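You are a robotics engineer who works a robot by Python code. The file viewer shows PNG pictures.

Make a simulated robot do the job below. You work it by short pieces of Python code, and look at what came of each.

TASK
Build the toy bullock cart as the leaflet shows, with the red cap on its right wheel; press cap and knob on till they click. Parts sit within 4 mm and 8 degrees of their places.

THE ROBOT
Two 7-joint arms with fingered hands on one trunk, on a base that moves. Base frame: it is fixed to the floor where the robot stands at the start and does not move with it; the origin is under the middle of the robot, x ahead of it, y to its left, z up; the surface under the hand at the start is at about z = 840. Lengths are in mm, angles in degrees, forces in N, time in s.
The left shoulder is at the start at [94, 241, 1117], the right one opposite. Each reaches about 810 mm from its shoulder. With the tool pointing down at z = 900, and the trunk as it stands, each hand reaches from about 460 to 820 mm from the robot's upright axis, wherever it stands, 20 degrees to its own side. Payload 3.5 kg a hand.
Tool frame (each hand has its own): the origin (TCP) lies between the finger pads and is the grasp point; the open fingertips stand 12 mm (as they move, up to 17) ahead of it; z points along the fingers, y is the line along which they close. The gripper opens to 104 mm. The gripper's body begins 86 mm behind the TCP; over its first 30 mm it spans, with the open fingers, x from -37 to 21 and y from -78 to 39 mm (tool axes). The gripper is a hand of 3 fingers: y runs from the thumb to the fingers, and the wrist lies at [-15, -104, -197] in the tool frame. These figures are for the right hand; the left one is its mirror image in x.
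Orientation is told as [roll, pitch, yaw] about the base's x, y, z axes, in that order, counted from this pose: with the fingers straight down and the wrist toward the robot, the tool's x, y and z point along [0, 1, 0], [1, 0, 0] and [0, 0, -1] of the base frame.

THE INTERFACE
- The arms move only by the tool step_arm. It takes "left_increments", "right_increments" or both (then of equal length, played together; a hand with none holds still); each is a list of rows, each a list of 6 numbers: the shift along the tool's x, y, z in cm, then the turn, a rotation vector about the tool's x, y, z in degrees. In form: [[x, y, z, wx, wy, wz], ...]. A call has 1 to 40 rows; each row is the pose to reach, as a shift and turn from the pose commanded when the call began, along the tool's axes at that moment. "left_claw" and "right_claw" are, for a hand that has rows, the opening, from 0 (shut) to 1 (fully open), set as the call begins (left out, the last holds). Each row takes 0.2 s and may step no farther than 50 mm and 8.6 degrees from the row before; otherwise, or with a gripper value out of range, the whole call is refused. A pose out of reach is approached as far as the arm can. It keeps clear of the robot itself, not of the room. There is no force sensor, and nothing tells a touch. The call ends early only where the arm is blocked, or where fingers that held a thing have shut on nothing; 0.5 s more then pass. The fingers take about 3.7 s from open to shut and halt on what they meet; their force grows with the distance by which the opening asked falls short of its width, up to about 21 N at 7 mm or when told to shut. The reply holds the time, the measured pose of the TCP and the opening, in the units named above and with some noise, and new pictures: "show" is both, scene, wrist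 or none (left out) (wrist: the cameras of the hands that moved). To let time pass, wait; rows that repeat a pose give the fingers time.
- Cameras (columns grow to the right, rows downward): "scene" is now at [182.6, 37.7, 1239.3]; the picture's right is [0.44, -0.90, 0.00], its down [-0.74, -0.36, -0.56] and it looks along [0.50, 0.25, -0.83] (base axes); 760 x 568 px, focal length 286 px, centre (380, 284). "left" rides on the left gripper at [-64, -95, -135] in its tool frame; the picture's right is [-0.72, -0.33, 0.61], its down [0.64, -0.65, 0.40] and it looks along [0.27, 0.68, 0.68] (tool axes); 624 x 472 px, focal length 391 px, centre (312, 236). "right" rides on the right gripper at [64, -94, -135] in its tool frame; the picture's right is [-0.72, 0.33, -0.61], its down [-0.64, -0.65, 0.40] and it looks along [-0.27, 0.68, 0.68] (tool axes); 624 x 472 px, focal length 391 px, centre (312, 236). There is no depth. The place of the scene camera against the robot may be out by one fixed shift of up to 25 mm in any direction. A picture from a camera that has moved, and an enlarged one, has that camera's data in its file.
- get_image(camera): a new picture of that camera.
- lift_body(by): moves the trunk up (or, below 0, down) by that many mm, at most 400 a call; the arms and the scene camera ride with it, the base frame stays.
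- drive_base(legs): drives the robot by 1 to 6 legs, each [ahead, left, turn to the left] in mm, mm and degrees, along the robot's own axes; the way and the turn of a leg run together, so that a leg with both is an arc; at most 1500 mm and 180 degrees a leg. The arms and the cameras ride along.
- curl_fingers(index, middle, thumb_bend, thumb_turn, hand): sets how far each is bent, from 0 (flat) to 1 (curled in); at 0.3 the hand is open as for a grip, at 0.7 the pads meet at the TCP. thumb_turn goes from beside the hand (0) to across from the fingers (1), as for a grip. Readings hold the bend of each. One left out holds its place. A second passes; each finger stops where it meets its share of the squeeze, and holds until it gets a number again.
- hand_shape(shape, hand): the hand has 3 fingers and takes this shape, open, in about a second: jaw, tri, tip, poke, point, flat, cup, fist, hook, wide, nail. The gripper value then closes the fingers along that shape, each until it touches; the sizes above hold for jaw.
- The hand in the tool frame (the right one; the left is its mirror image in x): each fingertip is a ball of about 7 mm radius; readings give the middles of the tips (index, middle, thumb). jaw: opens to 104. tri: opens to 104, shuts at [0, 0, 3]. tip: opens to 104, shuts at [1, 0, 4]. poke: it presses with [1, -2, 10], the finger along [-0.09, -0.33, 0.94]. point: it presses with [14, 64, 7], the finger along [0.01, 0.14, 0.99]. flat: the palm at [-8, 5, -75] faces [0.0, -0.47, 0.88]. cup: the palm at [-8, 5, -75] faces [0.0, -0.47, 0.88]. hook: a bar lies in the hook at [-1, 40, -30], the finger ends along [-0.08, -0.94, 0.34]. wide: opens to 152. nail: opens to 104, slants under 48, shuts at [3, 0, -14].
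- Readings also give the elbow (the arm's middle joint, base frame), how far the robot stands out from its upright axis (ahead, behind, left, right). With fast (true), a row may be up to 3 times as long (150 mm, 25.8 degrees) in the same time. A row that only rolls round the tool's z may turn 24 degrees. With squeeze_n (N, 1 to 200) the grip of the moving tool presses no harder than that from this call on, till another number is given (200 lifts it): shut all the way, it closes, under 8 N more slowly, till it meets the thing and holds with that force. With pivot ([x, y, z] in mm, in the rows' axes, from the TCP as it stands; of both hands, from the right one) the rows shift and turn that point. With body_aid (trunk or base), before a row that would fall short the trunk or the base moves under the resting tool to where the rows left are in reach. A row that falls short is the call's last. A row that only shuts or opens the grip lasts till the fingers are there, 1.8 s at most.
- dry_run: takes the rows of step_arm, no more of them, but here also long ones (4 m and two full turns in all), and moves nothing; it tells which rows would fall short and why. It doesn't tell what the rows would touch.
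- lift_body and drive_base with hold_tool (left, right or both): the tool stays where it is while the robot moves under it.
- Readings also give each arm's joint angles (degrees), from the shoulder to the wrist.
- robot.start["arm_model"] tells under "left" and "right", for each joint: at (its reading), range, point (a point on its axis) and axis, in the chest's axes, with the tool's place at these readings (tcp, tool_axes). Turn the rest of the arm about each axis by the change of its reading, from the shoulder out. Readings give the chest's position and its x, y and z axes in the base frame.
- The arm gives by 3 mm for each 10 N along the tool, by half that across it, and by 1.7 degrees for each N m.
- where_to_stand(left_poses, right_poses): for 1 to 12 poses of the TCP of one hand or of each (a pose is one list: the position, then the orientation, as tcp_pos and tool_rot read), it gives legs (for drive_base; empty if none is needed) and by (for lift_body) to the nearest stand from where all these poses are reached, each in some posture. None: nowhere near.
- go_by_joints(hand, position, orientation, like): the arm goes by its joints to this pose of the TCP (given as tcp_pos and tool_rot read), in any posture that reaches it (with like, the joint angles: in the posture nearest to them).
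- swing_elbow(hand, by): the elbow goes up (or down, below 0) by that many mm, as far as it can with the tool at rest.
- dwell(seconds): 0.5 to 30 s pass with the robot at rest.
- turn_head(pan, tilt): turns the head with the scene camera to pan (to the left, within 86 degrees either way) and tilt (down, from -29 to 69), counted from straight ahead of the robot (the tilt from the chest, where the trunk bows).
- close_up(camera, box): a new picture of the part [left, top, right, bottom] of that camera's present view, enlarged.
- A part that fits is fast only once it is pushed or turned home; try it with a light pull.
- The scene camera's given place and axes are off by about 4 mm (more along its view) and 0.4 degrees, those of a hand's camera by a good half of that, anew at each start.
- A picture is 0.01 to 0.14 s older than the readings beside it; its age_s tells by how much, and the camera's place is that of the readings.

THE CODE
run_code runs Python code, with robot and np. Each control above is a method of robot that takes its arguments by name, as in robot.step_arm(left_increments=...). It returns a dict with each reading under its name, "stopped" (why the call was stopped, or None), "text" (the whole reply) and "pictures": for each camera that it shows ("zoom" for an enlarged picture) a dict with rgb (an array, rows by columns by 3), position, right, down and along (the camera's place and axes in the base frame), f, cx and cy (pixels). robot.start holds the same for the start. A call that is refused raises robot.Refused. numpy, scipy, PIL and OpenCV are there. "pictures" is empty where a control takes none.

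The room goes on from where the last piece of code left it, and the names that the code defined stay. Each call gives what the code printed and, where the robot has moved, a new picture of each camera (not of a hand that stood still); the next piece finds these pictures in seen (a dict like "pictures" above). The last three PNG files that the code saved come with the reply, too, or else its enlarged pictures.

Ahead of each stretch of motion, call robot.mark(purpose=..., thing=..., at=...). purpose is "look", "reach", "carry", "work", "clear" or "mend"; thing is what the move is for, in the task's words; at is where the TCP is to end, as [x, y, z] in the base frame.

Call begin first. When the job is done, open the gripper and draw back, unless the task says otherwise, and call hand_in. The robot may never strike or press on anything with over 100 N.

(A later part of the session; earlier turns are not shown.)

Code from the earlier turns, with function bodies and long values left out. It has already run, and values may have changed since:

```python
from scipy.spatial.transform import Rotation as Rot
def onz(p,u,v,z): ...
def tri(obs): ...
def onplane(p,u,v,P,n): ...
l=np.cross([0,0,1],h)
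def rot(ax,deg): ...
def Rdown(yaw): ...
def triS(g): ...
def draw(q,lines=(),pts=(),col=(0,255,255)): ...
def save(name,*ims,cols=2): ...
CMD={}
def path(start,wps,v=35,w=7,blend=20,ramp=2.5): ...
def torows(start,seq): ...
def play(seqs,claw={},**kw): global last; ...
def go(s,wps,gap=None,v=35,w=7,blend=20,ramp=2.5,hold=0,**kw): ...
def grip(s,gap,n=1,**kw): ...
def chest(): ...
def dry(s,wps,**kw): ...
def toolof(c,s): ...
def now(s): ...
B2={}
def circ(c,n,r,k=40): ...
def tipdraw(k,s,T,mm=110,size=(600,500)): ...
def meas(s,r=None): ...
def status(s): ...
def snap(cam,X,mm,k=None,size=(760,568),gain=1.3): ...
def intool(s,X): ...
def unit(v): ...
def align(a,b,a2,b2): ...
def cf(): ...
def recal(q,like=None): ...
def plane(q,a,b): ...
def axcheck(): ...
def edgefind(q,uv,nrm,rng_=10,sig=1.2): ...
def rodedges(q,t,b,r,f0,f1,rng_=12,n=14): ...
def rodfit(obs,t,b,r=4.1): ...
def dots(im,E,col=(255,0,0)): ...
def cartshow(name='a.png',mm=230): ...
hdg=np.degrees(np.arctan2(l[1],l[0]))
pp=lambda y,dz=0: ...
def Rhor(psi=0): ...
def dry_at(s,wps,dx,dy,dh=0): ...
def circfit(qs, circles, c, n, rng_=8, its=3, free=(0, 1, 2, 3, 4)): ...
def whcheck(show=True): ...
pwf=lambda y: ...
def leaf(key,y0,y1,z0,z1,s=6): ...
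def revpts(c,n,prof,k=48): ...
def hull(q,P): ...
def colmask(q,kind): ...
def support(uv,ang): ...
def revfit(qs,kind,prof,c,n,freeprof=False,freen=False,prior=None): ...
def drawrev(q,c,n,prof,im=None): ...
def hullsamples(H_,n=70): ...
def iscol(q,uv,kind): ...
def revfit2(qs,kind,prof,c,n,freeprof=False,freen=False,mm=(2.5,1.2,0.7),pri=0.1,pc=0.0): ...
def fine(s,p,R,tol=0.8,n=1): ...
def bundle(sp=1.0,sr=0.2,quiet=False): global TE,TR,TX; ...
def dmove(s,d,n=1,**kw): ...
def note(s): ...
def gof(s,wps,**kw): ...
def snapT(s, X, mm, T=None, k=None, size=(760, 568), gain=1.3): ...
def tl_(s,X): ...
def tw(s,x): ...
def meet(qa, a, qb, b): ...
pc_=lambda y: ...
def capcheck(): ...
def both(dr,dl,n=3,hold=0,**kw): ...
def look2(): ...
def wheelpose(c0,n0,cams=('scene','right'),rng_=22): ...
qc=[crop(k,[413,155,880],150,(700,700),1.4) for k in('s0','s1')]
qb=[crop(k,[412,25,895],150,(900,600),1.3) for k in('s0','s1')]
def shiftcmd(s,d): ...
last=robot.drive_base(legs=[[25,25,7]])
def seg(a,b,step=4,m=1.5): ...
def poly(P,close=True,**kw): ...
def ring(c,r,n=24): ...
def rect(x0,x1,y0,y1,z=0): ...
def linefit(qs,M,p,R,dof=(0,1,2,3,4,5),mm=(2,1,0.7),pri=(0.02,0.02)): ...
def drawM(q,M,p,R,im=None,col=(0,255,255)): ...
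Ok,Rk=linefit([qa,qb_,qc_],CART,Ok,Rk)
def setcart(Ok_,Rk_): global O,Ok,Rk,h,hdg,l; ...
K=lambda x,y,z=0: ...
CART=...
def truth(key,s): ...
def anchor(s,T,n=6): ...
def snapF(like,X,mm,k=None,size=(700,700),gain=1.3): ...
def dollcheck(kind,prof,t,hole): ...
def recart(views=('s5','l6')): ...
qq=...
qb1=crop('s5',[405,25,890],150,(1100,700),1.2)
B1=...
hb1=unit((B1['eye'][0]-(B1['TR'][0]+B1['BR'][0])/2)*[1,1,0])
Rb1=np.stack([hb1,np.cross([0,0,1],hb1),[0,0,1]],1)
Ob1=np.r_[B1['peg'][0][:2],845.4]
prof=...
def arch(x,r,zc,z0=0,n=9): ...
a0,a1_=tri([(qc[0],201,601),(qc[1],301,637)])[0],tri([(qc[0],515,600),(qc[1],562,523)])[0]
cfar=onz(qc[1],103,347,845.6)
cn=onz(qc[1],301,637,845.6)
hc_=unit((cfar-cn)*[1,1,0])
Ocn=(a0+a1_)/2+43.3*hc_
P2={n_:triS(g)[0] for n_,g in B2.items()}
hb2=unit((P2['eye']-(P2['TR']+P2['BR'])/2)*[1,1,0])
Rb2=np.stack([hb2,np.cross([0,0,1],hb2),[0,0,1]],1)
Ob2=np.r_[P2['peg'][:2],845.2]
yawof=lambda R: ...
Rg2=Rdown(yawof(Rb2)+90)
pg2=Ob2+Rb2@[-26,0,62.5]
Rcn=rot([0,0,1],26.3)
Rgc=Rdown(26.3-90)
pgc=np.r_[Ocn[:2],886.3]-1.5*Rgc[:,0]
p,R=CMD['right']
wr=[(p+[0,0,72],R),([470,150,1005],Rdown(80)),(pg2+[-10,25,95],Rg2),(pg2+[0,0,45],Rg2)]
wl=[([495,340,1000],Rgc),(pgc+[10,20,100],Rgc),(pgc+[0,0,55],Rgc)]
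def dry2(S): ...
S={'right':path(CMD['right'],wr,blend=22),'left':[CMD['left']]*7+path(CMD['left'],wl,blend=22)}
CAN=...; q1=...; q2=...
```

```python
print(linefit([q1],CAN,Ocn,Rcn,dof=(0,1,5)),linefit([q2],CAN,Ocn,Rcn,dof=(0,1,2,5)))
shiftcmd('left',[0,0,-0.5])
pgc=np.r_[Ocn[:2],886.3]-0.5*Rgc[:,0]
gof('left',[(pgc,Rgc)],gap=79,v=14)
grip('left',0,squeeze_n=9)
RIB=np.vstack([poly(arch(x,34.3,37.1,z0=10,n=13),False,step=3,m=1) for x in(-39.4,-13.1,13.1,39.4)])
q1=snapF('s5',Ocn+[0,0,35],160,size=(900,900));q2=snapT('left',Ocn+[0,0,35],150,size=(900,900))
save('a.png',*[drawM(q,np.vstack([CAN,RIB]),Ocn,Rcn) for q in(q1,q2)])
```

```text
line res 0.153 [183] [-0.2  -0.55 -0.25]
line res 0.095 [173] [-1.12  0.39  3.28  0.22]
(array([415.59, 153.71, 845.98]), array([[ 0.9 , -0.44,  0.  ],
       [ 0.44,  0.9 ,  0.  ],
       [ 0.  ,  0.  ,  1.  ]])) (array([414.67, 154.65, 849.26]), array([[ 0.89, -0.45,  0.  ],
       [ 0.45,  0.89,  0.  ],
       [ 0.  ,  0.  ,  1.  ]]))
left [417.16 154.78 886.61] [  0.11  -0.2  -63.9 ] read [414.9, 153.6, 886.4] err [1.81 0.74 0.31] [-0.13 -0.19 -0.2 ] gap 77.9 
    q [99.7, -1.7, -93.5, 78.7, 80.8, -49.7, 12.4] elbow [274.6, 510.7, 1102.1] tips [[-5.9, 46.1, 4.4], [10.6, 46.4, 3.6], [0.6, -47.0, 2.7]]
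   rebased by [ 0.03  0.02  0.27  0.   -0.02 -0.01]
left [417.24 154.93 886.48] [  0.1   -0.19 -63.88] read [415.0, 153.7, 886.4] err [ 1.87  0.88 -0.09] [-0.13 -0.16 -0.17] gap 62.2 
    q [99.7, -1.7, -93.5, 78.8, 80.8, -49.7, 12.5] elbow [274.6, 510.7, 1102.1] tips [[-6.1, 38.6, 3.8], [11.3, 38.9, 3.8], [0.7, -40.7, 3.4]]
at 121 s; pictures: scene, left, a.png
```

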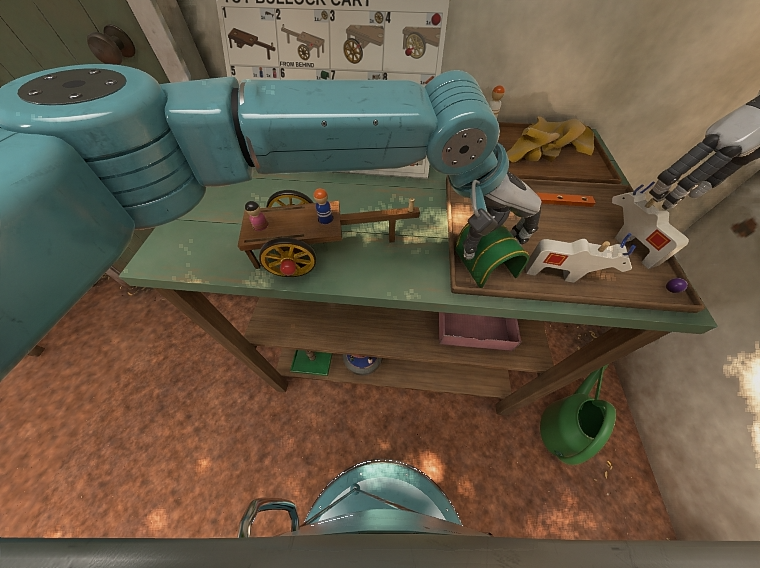

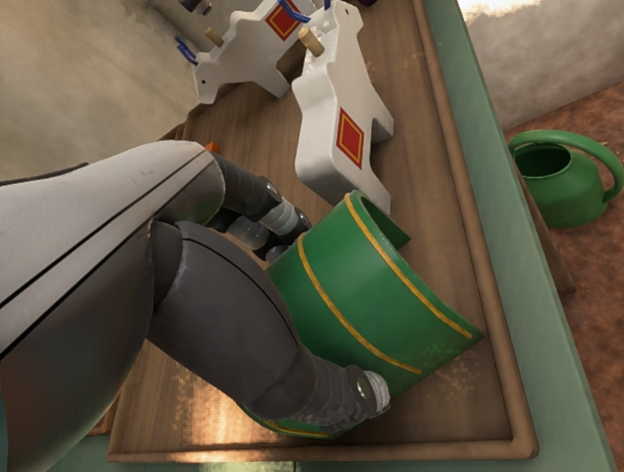

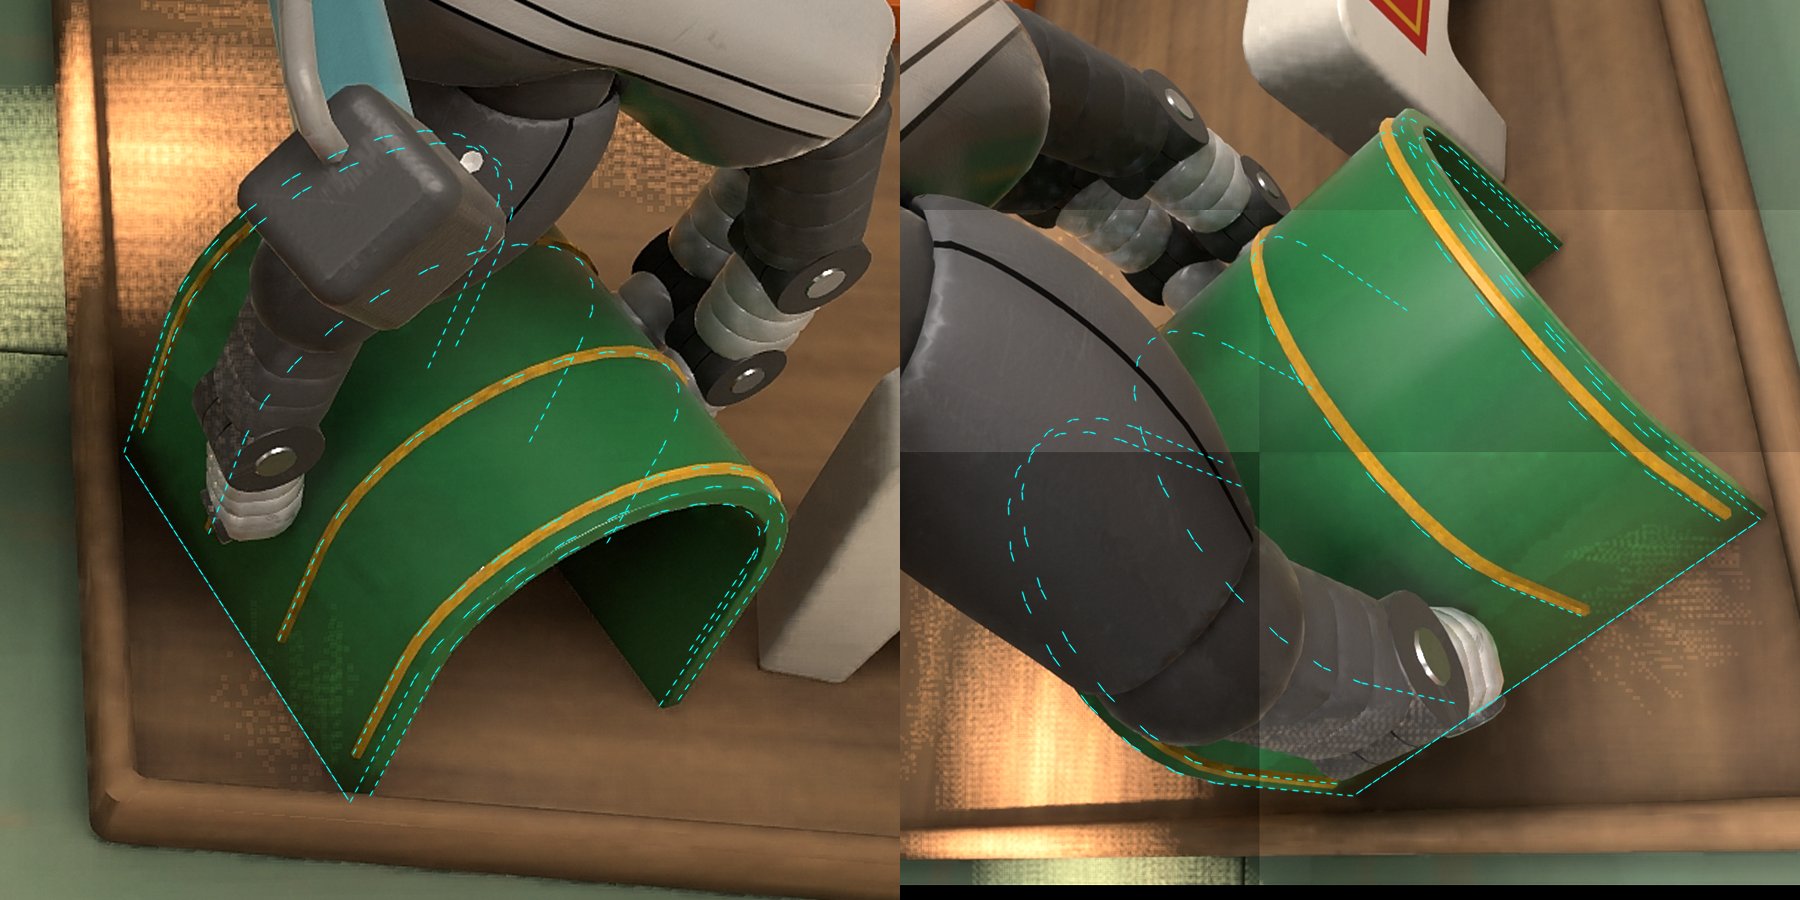

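```python
Oc2,Rc2=linefit([q1],CAN,Ocn,Rcn,dof=(0,1,5));p,R=CMD['left'];cn_t=R.T@(Oc2-p);cn_R=R.T@Rc2;print(cn_t)
recart(('s5',))
def canpose(dz,dx=0,dy=0):
    Rt=Rk@rot([0,0,1],180)@cn_R.T;return K(-23.35+dx,dy,dz)-Rt@cn_t,Rt
robot.mark(purpose='carry',thing='canopy',at=[float(a) for a in canpose(-8)[0]])
wl=[(p+[0,0,70],R),(p+[0,90,130],Rdown(-45)),canpose(82),canpose(6)]
if dry2({'left':path(CMD['left'],wl+[canpose(-8)],blend=22)}):
    gof('left',wl,blend=22,ramp=3.5)
    c0=tw('left',cn_t);q1=snapF('s5',c0+[0,0,15],170,size=(1000,1000),gain=1.6);q2=snapT('left',c0+[0,0,15],170,size=(1000,1000),gain=1.4)
    save('a.png',*[drawM(q,CAN,c0,CMD['left'][1]@cn_R,drawM(q,CART,Ok,Rk),(255,0,255)) for q in(q1,q2)])
```

```text
line res 0.103 [183] [-0.47 -0.56 -0.39]
[-0.22  0.3  40.59]
line res 0.196 [281] [0.49 0.55 0.17]
cart [411.08 473.41 906.37] 14.691534295788328 pitch/roll [0.39 0.27]
19 every row is in reach
left [405.46 497.67 953.24] [-0.59 -0.27 15.32] read [403.6, 497.2, 953.1] err [0.94 1.31 0.45] [-0.21 -0.05  0.24] gap 61.9 
    q [116.1, 45.8, -99.5, 123.1, 61.3, -82.4, 88.7] elbow [171.7, 734.4, 1169.2] tips [[-6.4, 37.9, 3.8], [11.3, 38.9, 3.8], [0.7, -40.7, 3.4]]
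   rebased by [-0.03  0.    0.32 -0.02 -0.    0.01]
at 125 s; pictures: scene, left, a.png
```

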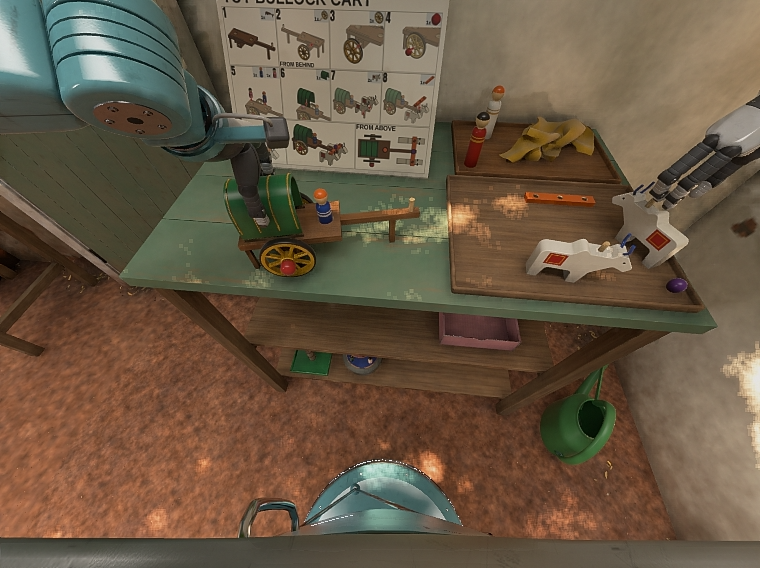

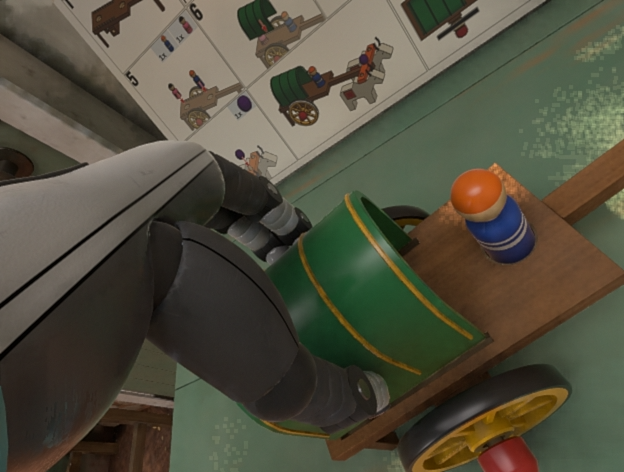

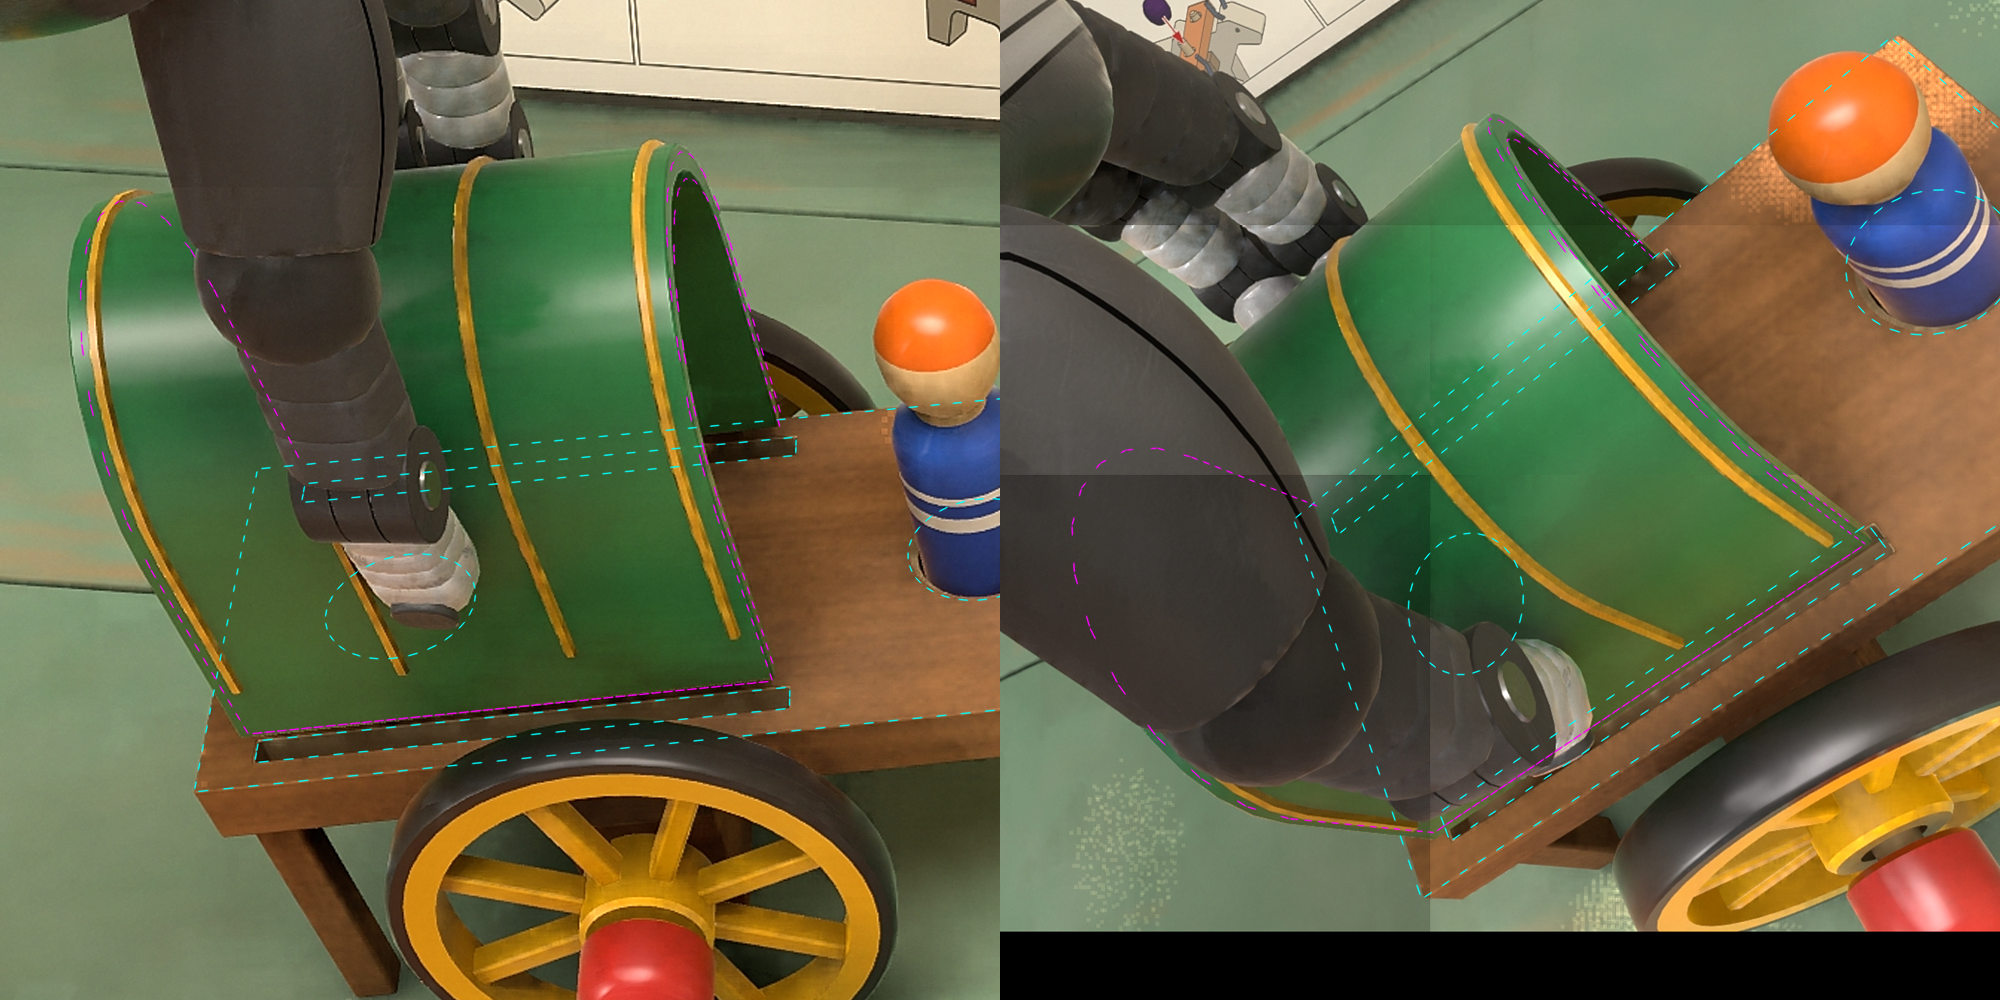

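```python
def cancorners(dz=3):
    CC=[K(20,-32,dz),K(-67,-32,dz),K(20,32,dz)]
    Q=[snapF('s5',c_,30,size=(600,600),gain=2.2) for c_ in CC]+[snapT('left',c_,30,size=(600,600),gain=1.9) for c_ in CC]
    save('a.png',*Q,cols=3);return Q
Q=cancorners()
```

```text
at 125 s; pictures: a.png
```

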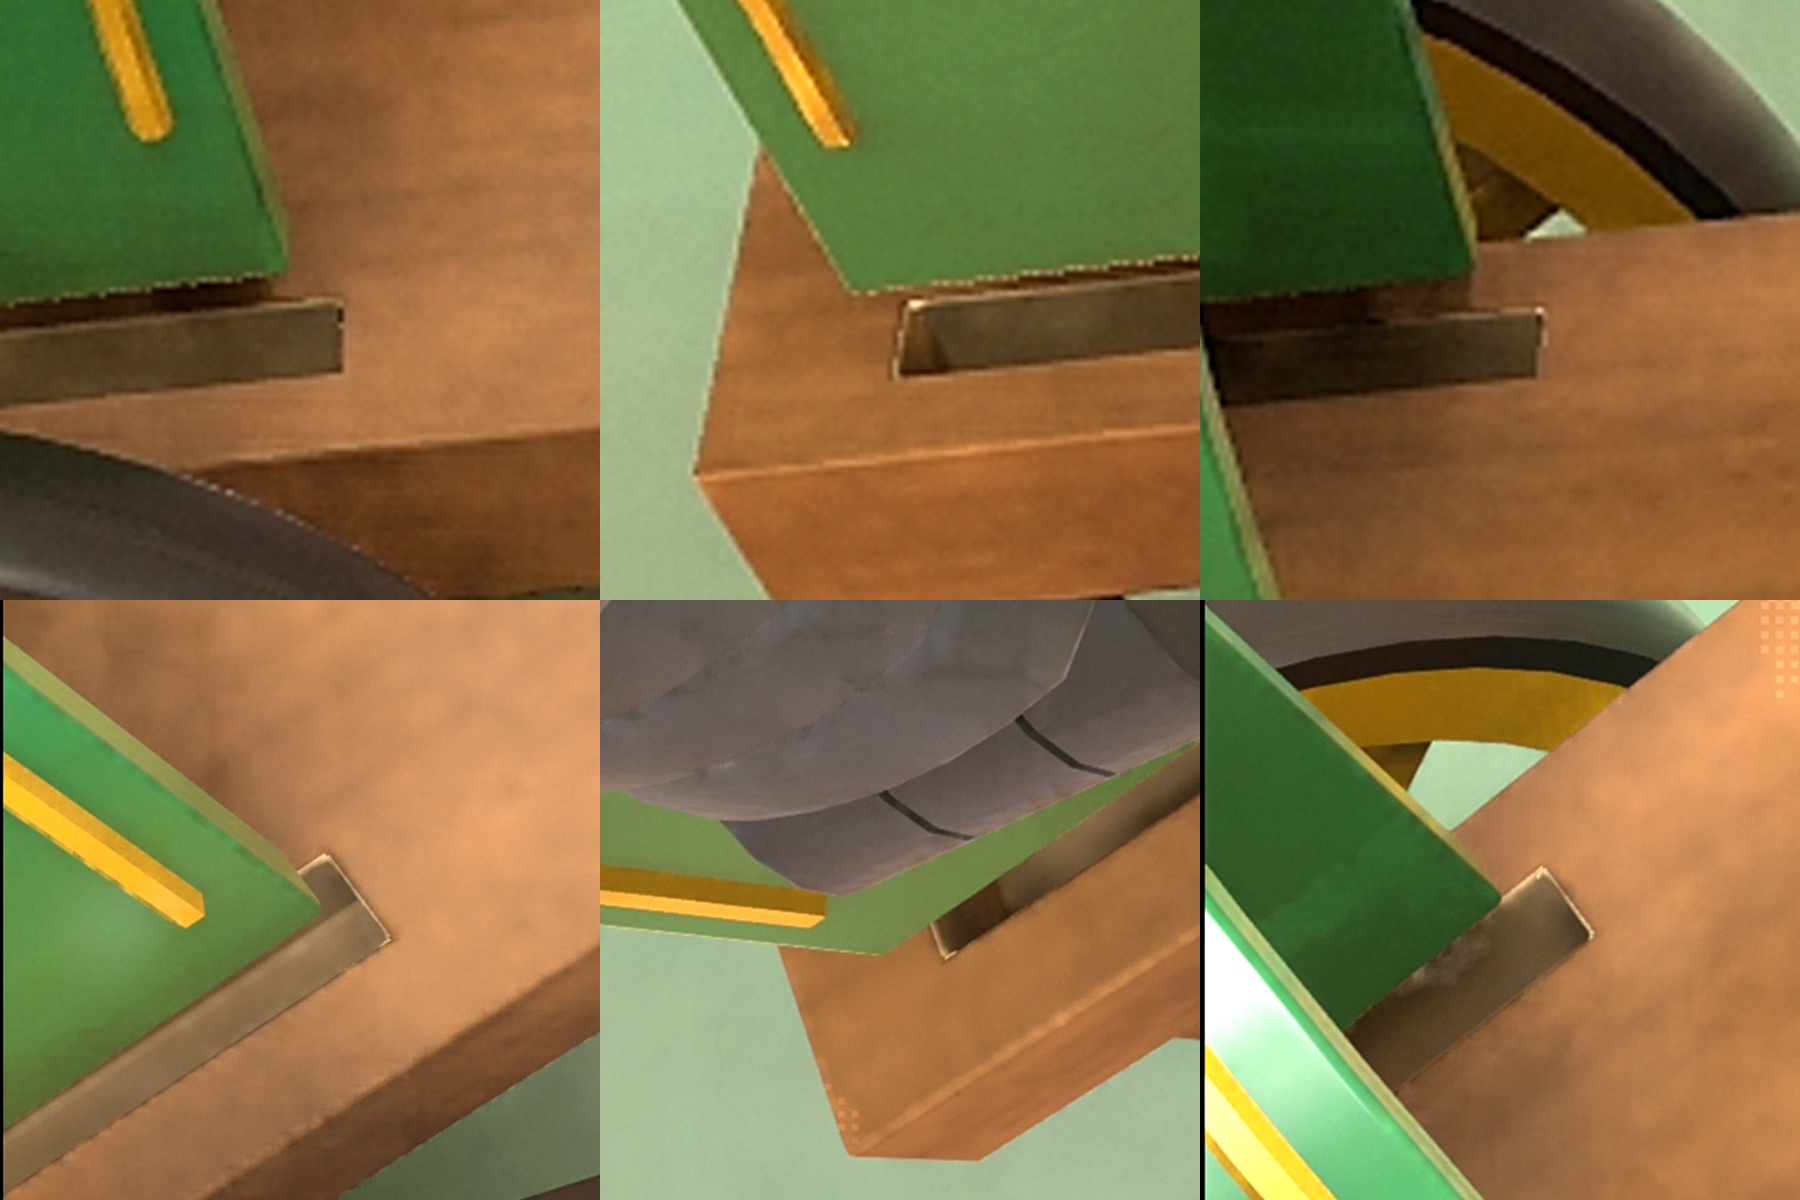

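```python
def cdiff(Q,picks):
    out=[]
    for i,(a,b,c_,d) in enumerate(picks):
        A_,e1=tri([(Q[i],*a),(Q[i+3],*c_)]);B_,e2=tri([(Q[i],*b),(Q[i+3],*d)]);out.append(Rk.T@(A_-B_));print(out[-1],e1,e2,Rk.T@(B_-Ok))
    return np.array(out)
D=cdiff(Q,[((285,273),(342,373),(320,311),(391,342)),((251,294),(294,379),(283,356),(346,360)),((273,274),(340,377),(302,302),(394,338))])
```

```text
[-1.25  0.84  6.43] [0.29, 0.29] [0.21, 0.21] [ 21.94 -35.49   1.21]
[ 0.58 -0.41  6.56] [0.31, 0.31] [0.3, 0.3] [-67.9  -34.46  -0.15]
[-1.88  0.76  6.11] [0.35, 0.35] [0.33, 0.33] [22.14 27.35  1.98]
at 125 s; pictures: none, as the robot has not moved
```

```python
def nudge(s,about,d,rv=(0,0,0),v=3):
    p,R=CMD[s];G=Rot.from_rotvec(np.radians(rv)).as_matrix();return go(s,[(about+G@(p-about)+np.array(d),G@R)],v=v,w=2,ramp=1.5)
nudge('left',tw('left',cn_t),Rk@[0.5,0.3,-4.9],(0,0,-0.8))
Q=cancorners(1)
```

```text
left [407.17 496.37 948.33] [-0.63 -0.35 14.29] read [404.8, 497.3, 948.3] err [2.22 0.43 0.11] [-0.21 -0.13  0.01] gap 61.9 
    q [115.5, 45.8, -99.7, 123.0, 60.7, -81.4, 87.8] elbow [172.5, 737.1, 1165.5] tips [[-6.4, 37.9, 3.8], [11.3, 38.9, 3.8], [0.7, -40.7, 3.4]]
at 126 s; pictures: scene, left, a.png
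```

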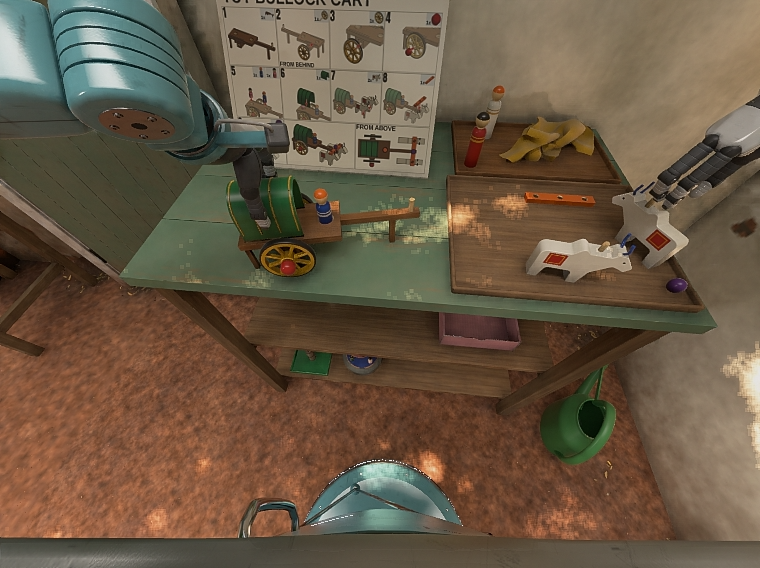

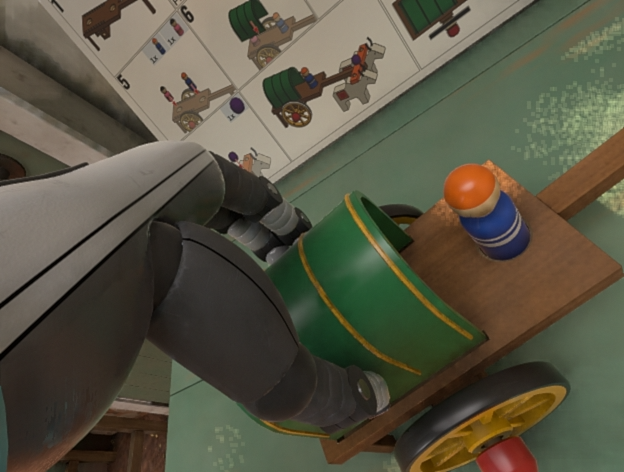

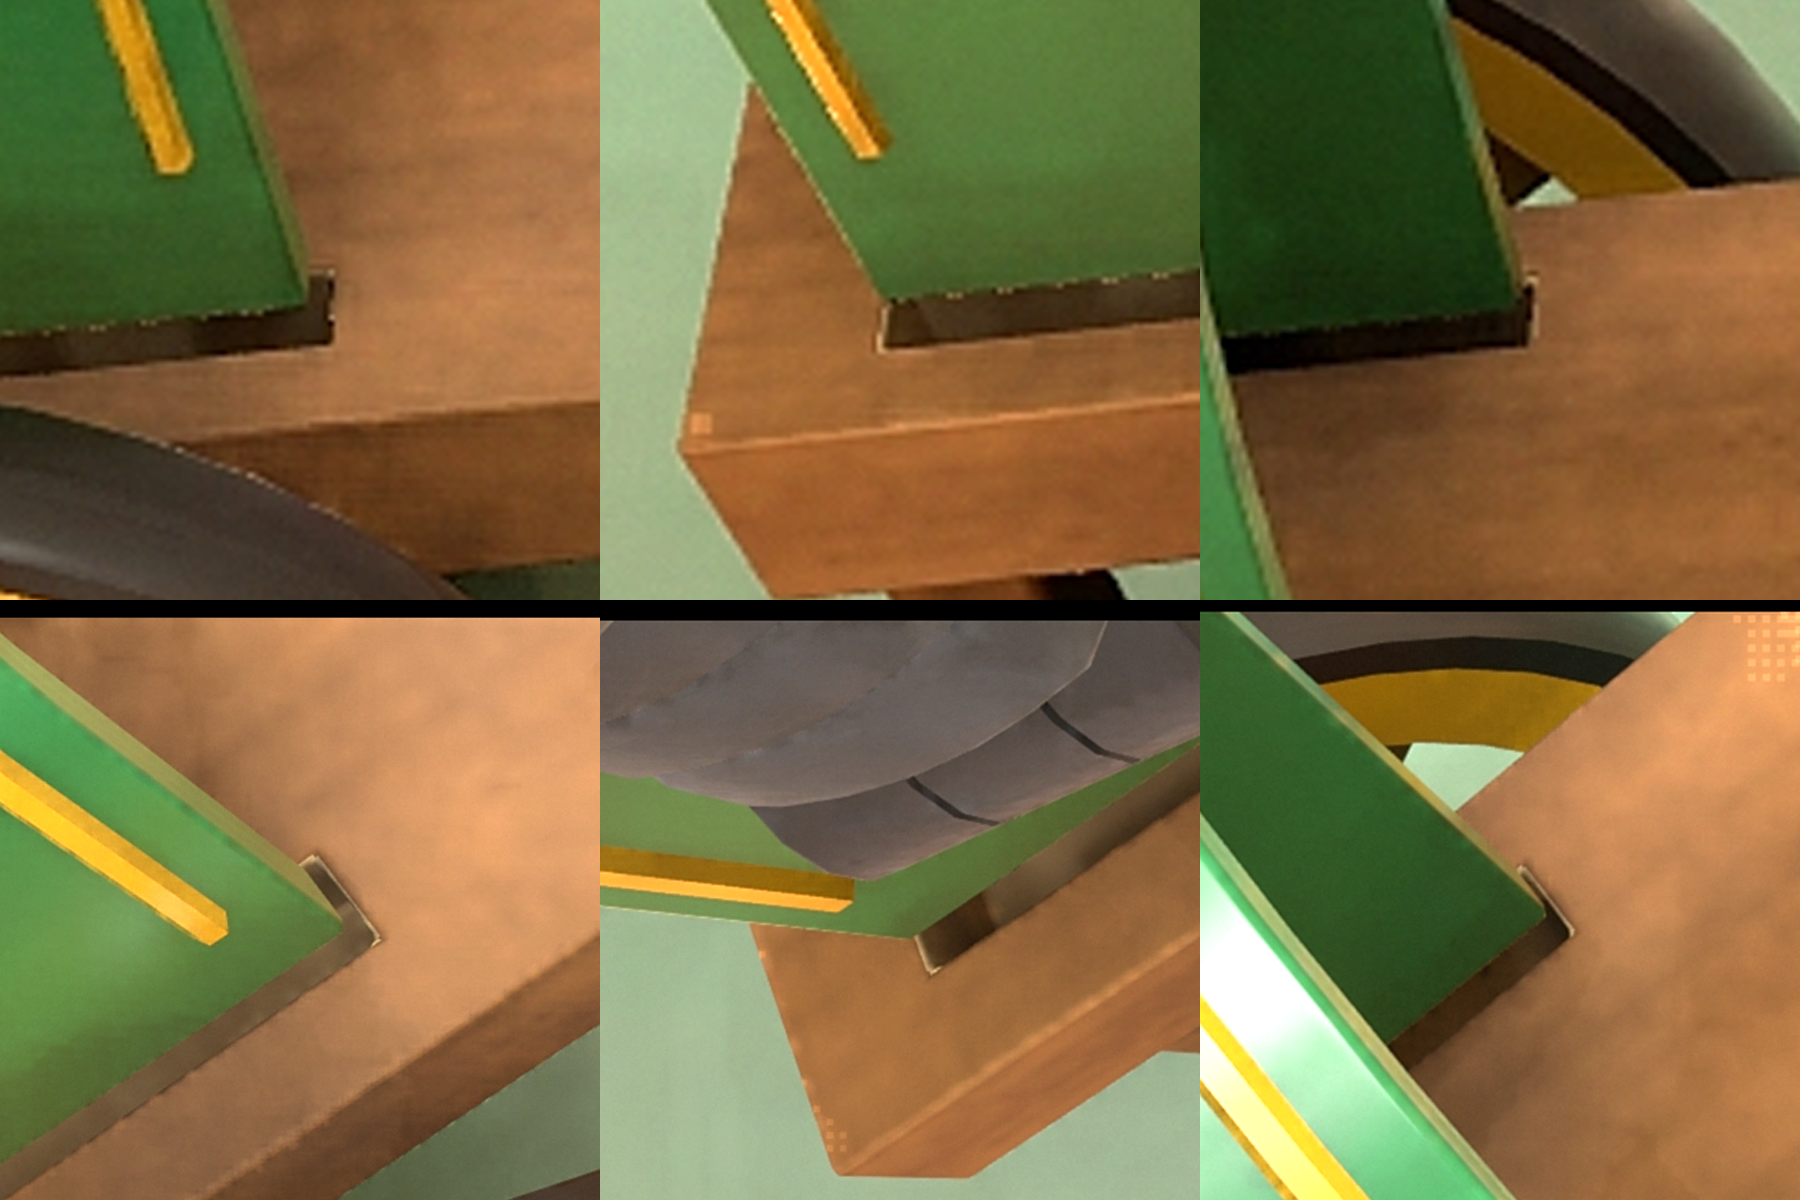

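```python
D=cdiff(Q,[((307,306),(333,344),(342,330),(382,341)),((286,303),(280,351),(318,338),(332,374)),((315,307),(331,346),(345,316),(375,336))])
```

```text
[-0.92  0.82  1.95] [0.02, 0.02] [0.06, 0.06] [ 21.99 -36.16   1.94]
[1.11 1.07 2.12] [0.46, 0.46] [0.35, 0.35] [-67.06 -35.74   1.16]
[-0.35  0.63  1.97] [0.02, 0.02] [0.01, 0.01] [22.03 26.23  2.8 ]
at 126 s; pictures: none, as the robot has not moved
```

```python
p,R=CMD['left'];ab=tw('left',cn_t);G=rot([0,0,1],0.2);p2=ab+G@(p-ab)+Rk@[-0.2,-0.3,0]
go('left',[(p2-Rk[:,2]*1.2,G@R),(p2-Rk[:,2]*6,G@R)],v=1.6,w=1,blend=0.3,ramp=1.5)
Q=cancorners(1)
```

```text
left [405.75 495.45 944.68] [-0.64 -0.2  14.35] read [405.1, 496.2, 943.0] err [ 1.11 -0.57  2.47] [-0.25  0.01 -0.13] gap 61.9 
    q [114.8, 45.7, -100.0, 123.1, 59.7, -81.2, 88.4] elbow [172.3, 734.8, 1163.1] tips [[-6.4, 37.9, 3.8], [11.3, 38.9, 3.8], [0.7, -40.7, 3.4]]
at 128 s; pictures: scene, left, a.png
```

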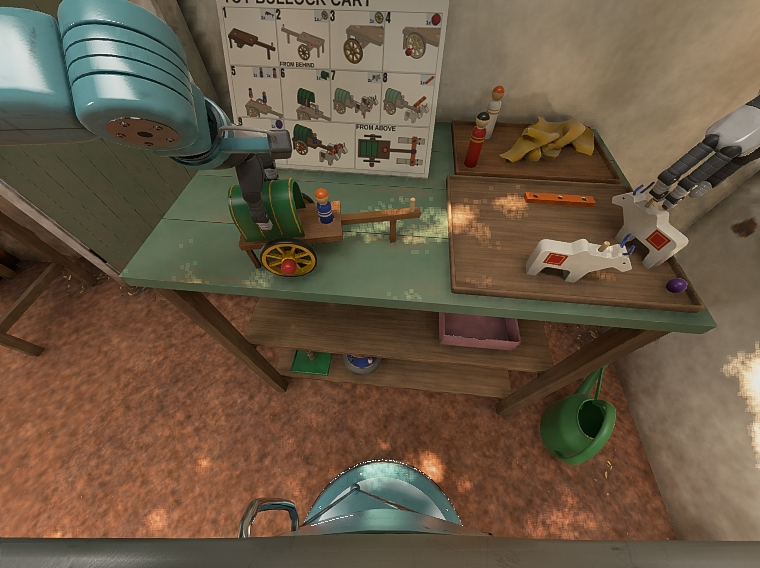

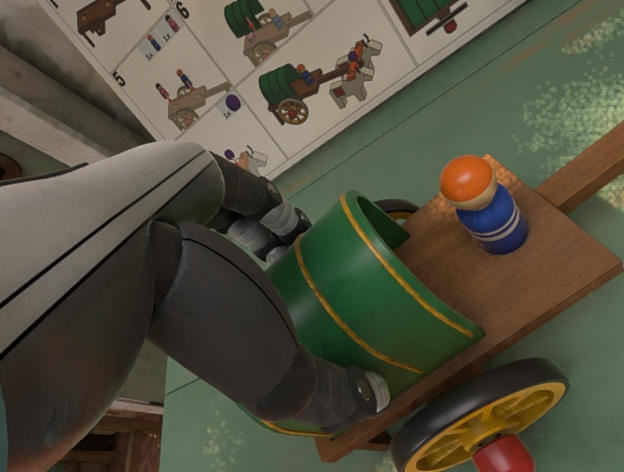

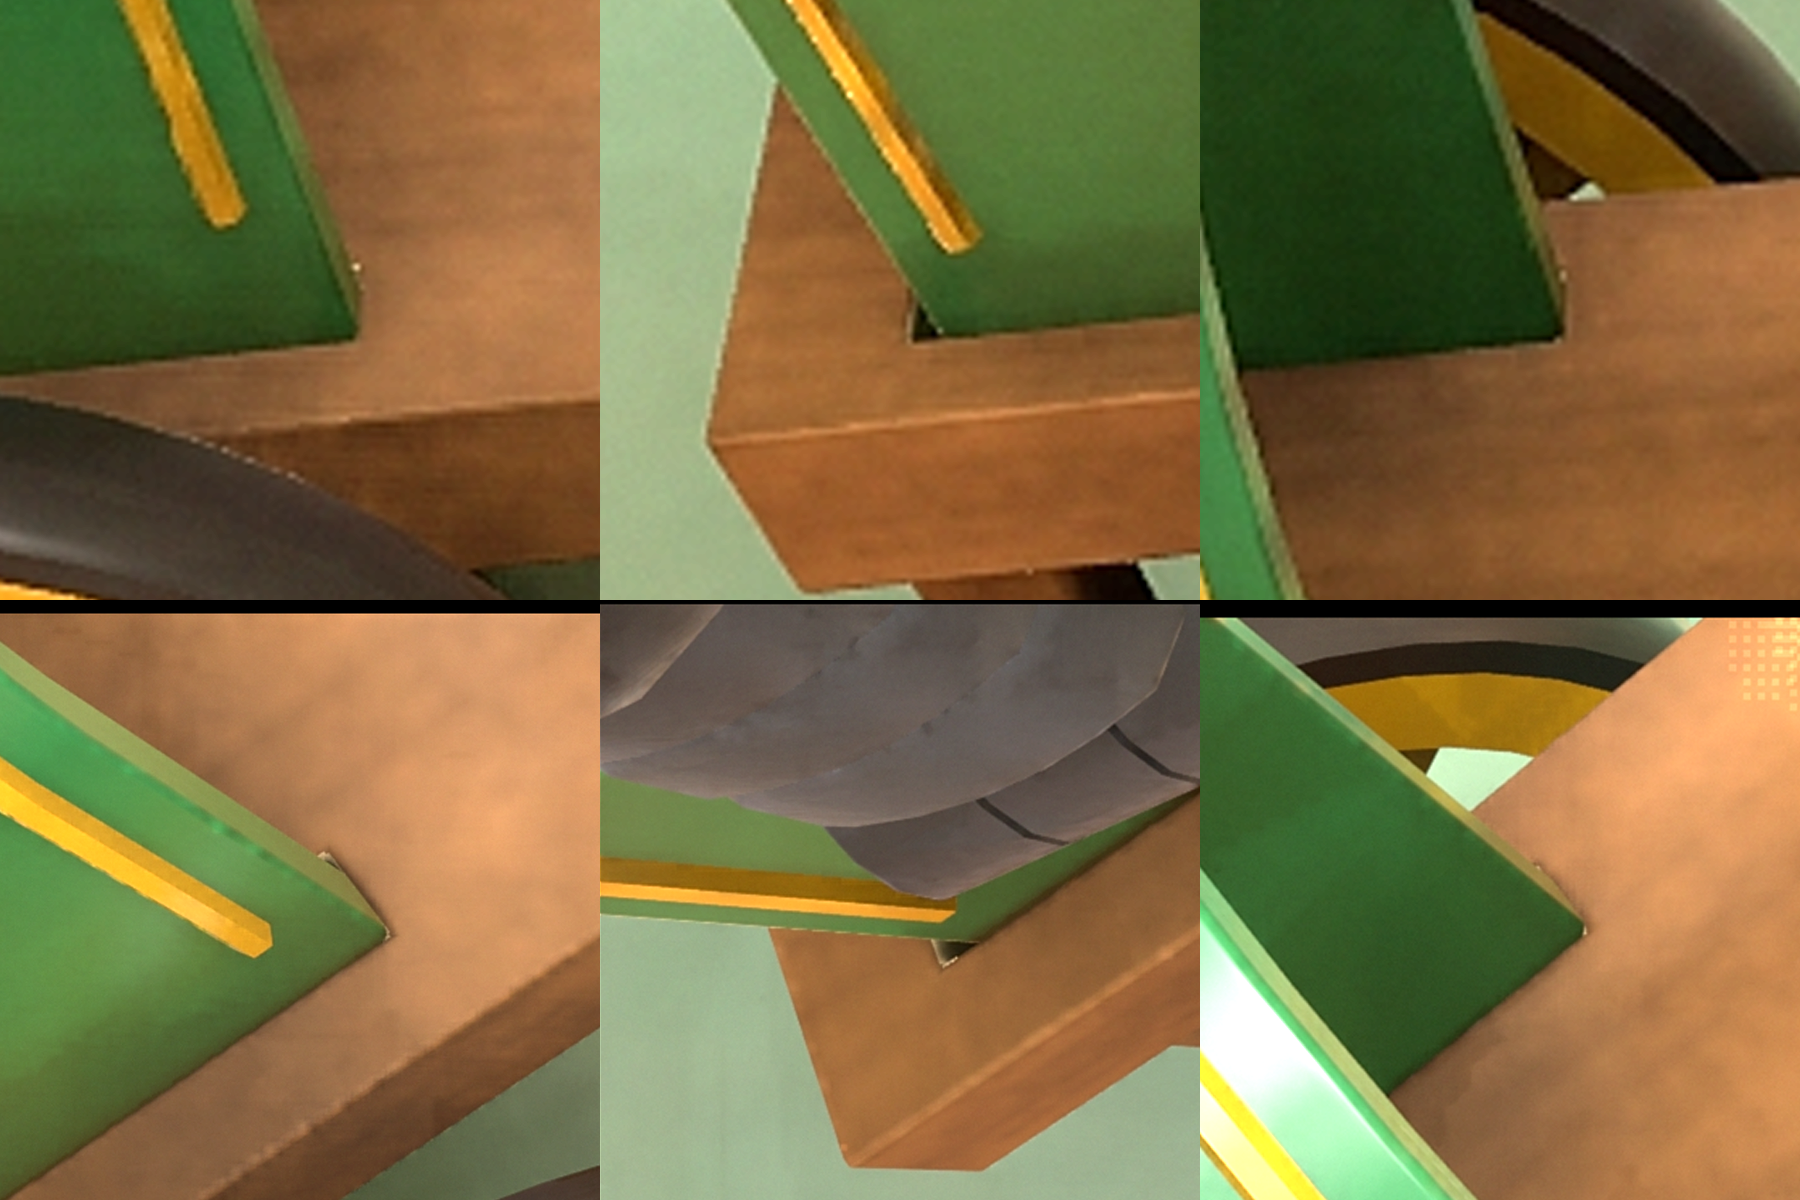

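```python
nudge('left',tw('left',cn_t),Rk@[-1.1,0,-4.6],1.6*l,v=1.6)
Q=cancorners(1)
```

```text
left [405.62 495.26 939.82] [ 0.98 -0.64 14.32] read [405.3, 495.9, 939.4] err [ 0.94 -0.71  2.21] [-0.13 -0.41 -0.15] gap 61.9 
    q [114.5, 44.7, -100.6, 123.0, 58.8, -82.4, 88.7] elbow [177.1, 732.7, 1159.8] tips [[-6.4, 37.9, 3.8], [11.3, 38.9, 3.8], [0.7, -40.7, 3.4]]
at 129 s; pictures: scene, left, a.png
```

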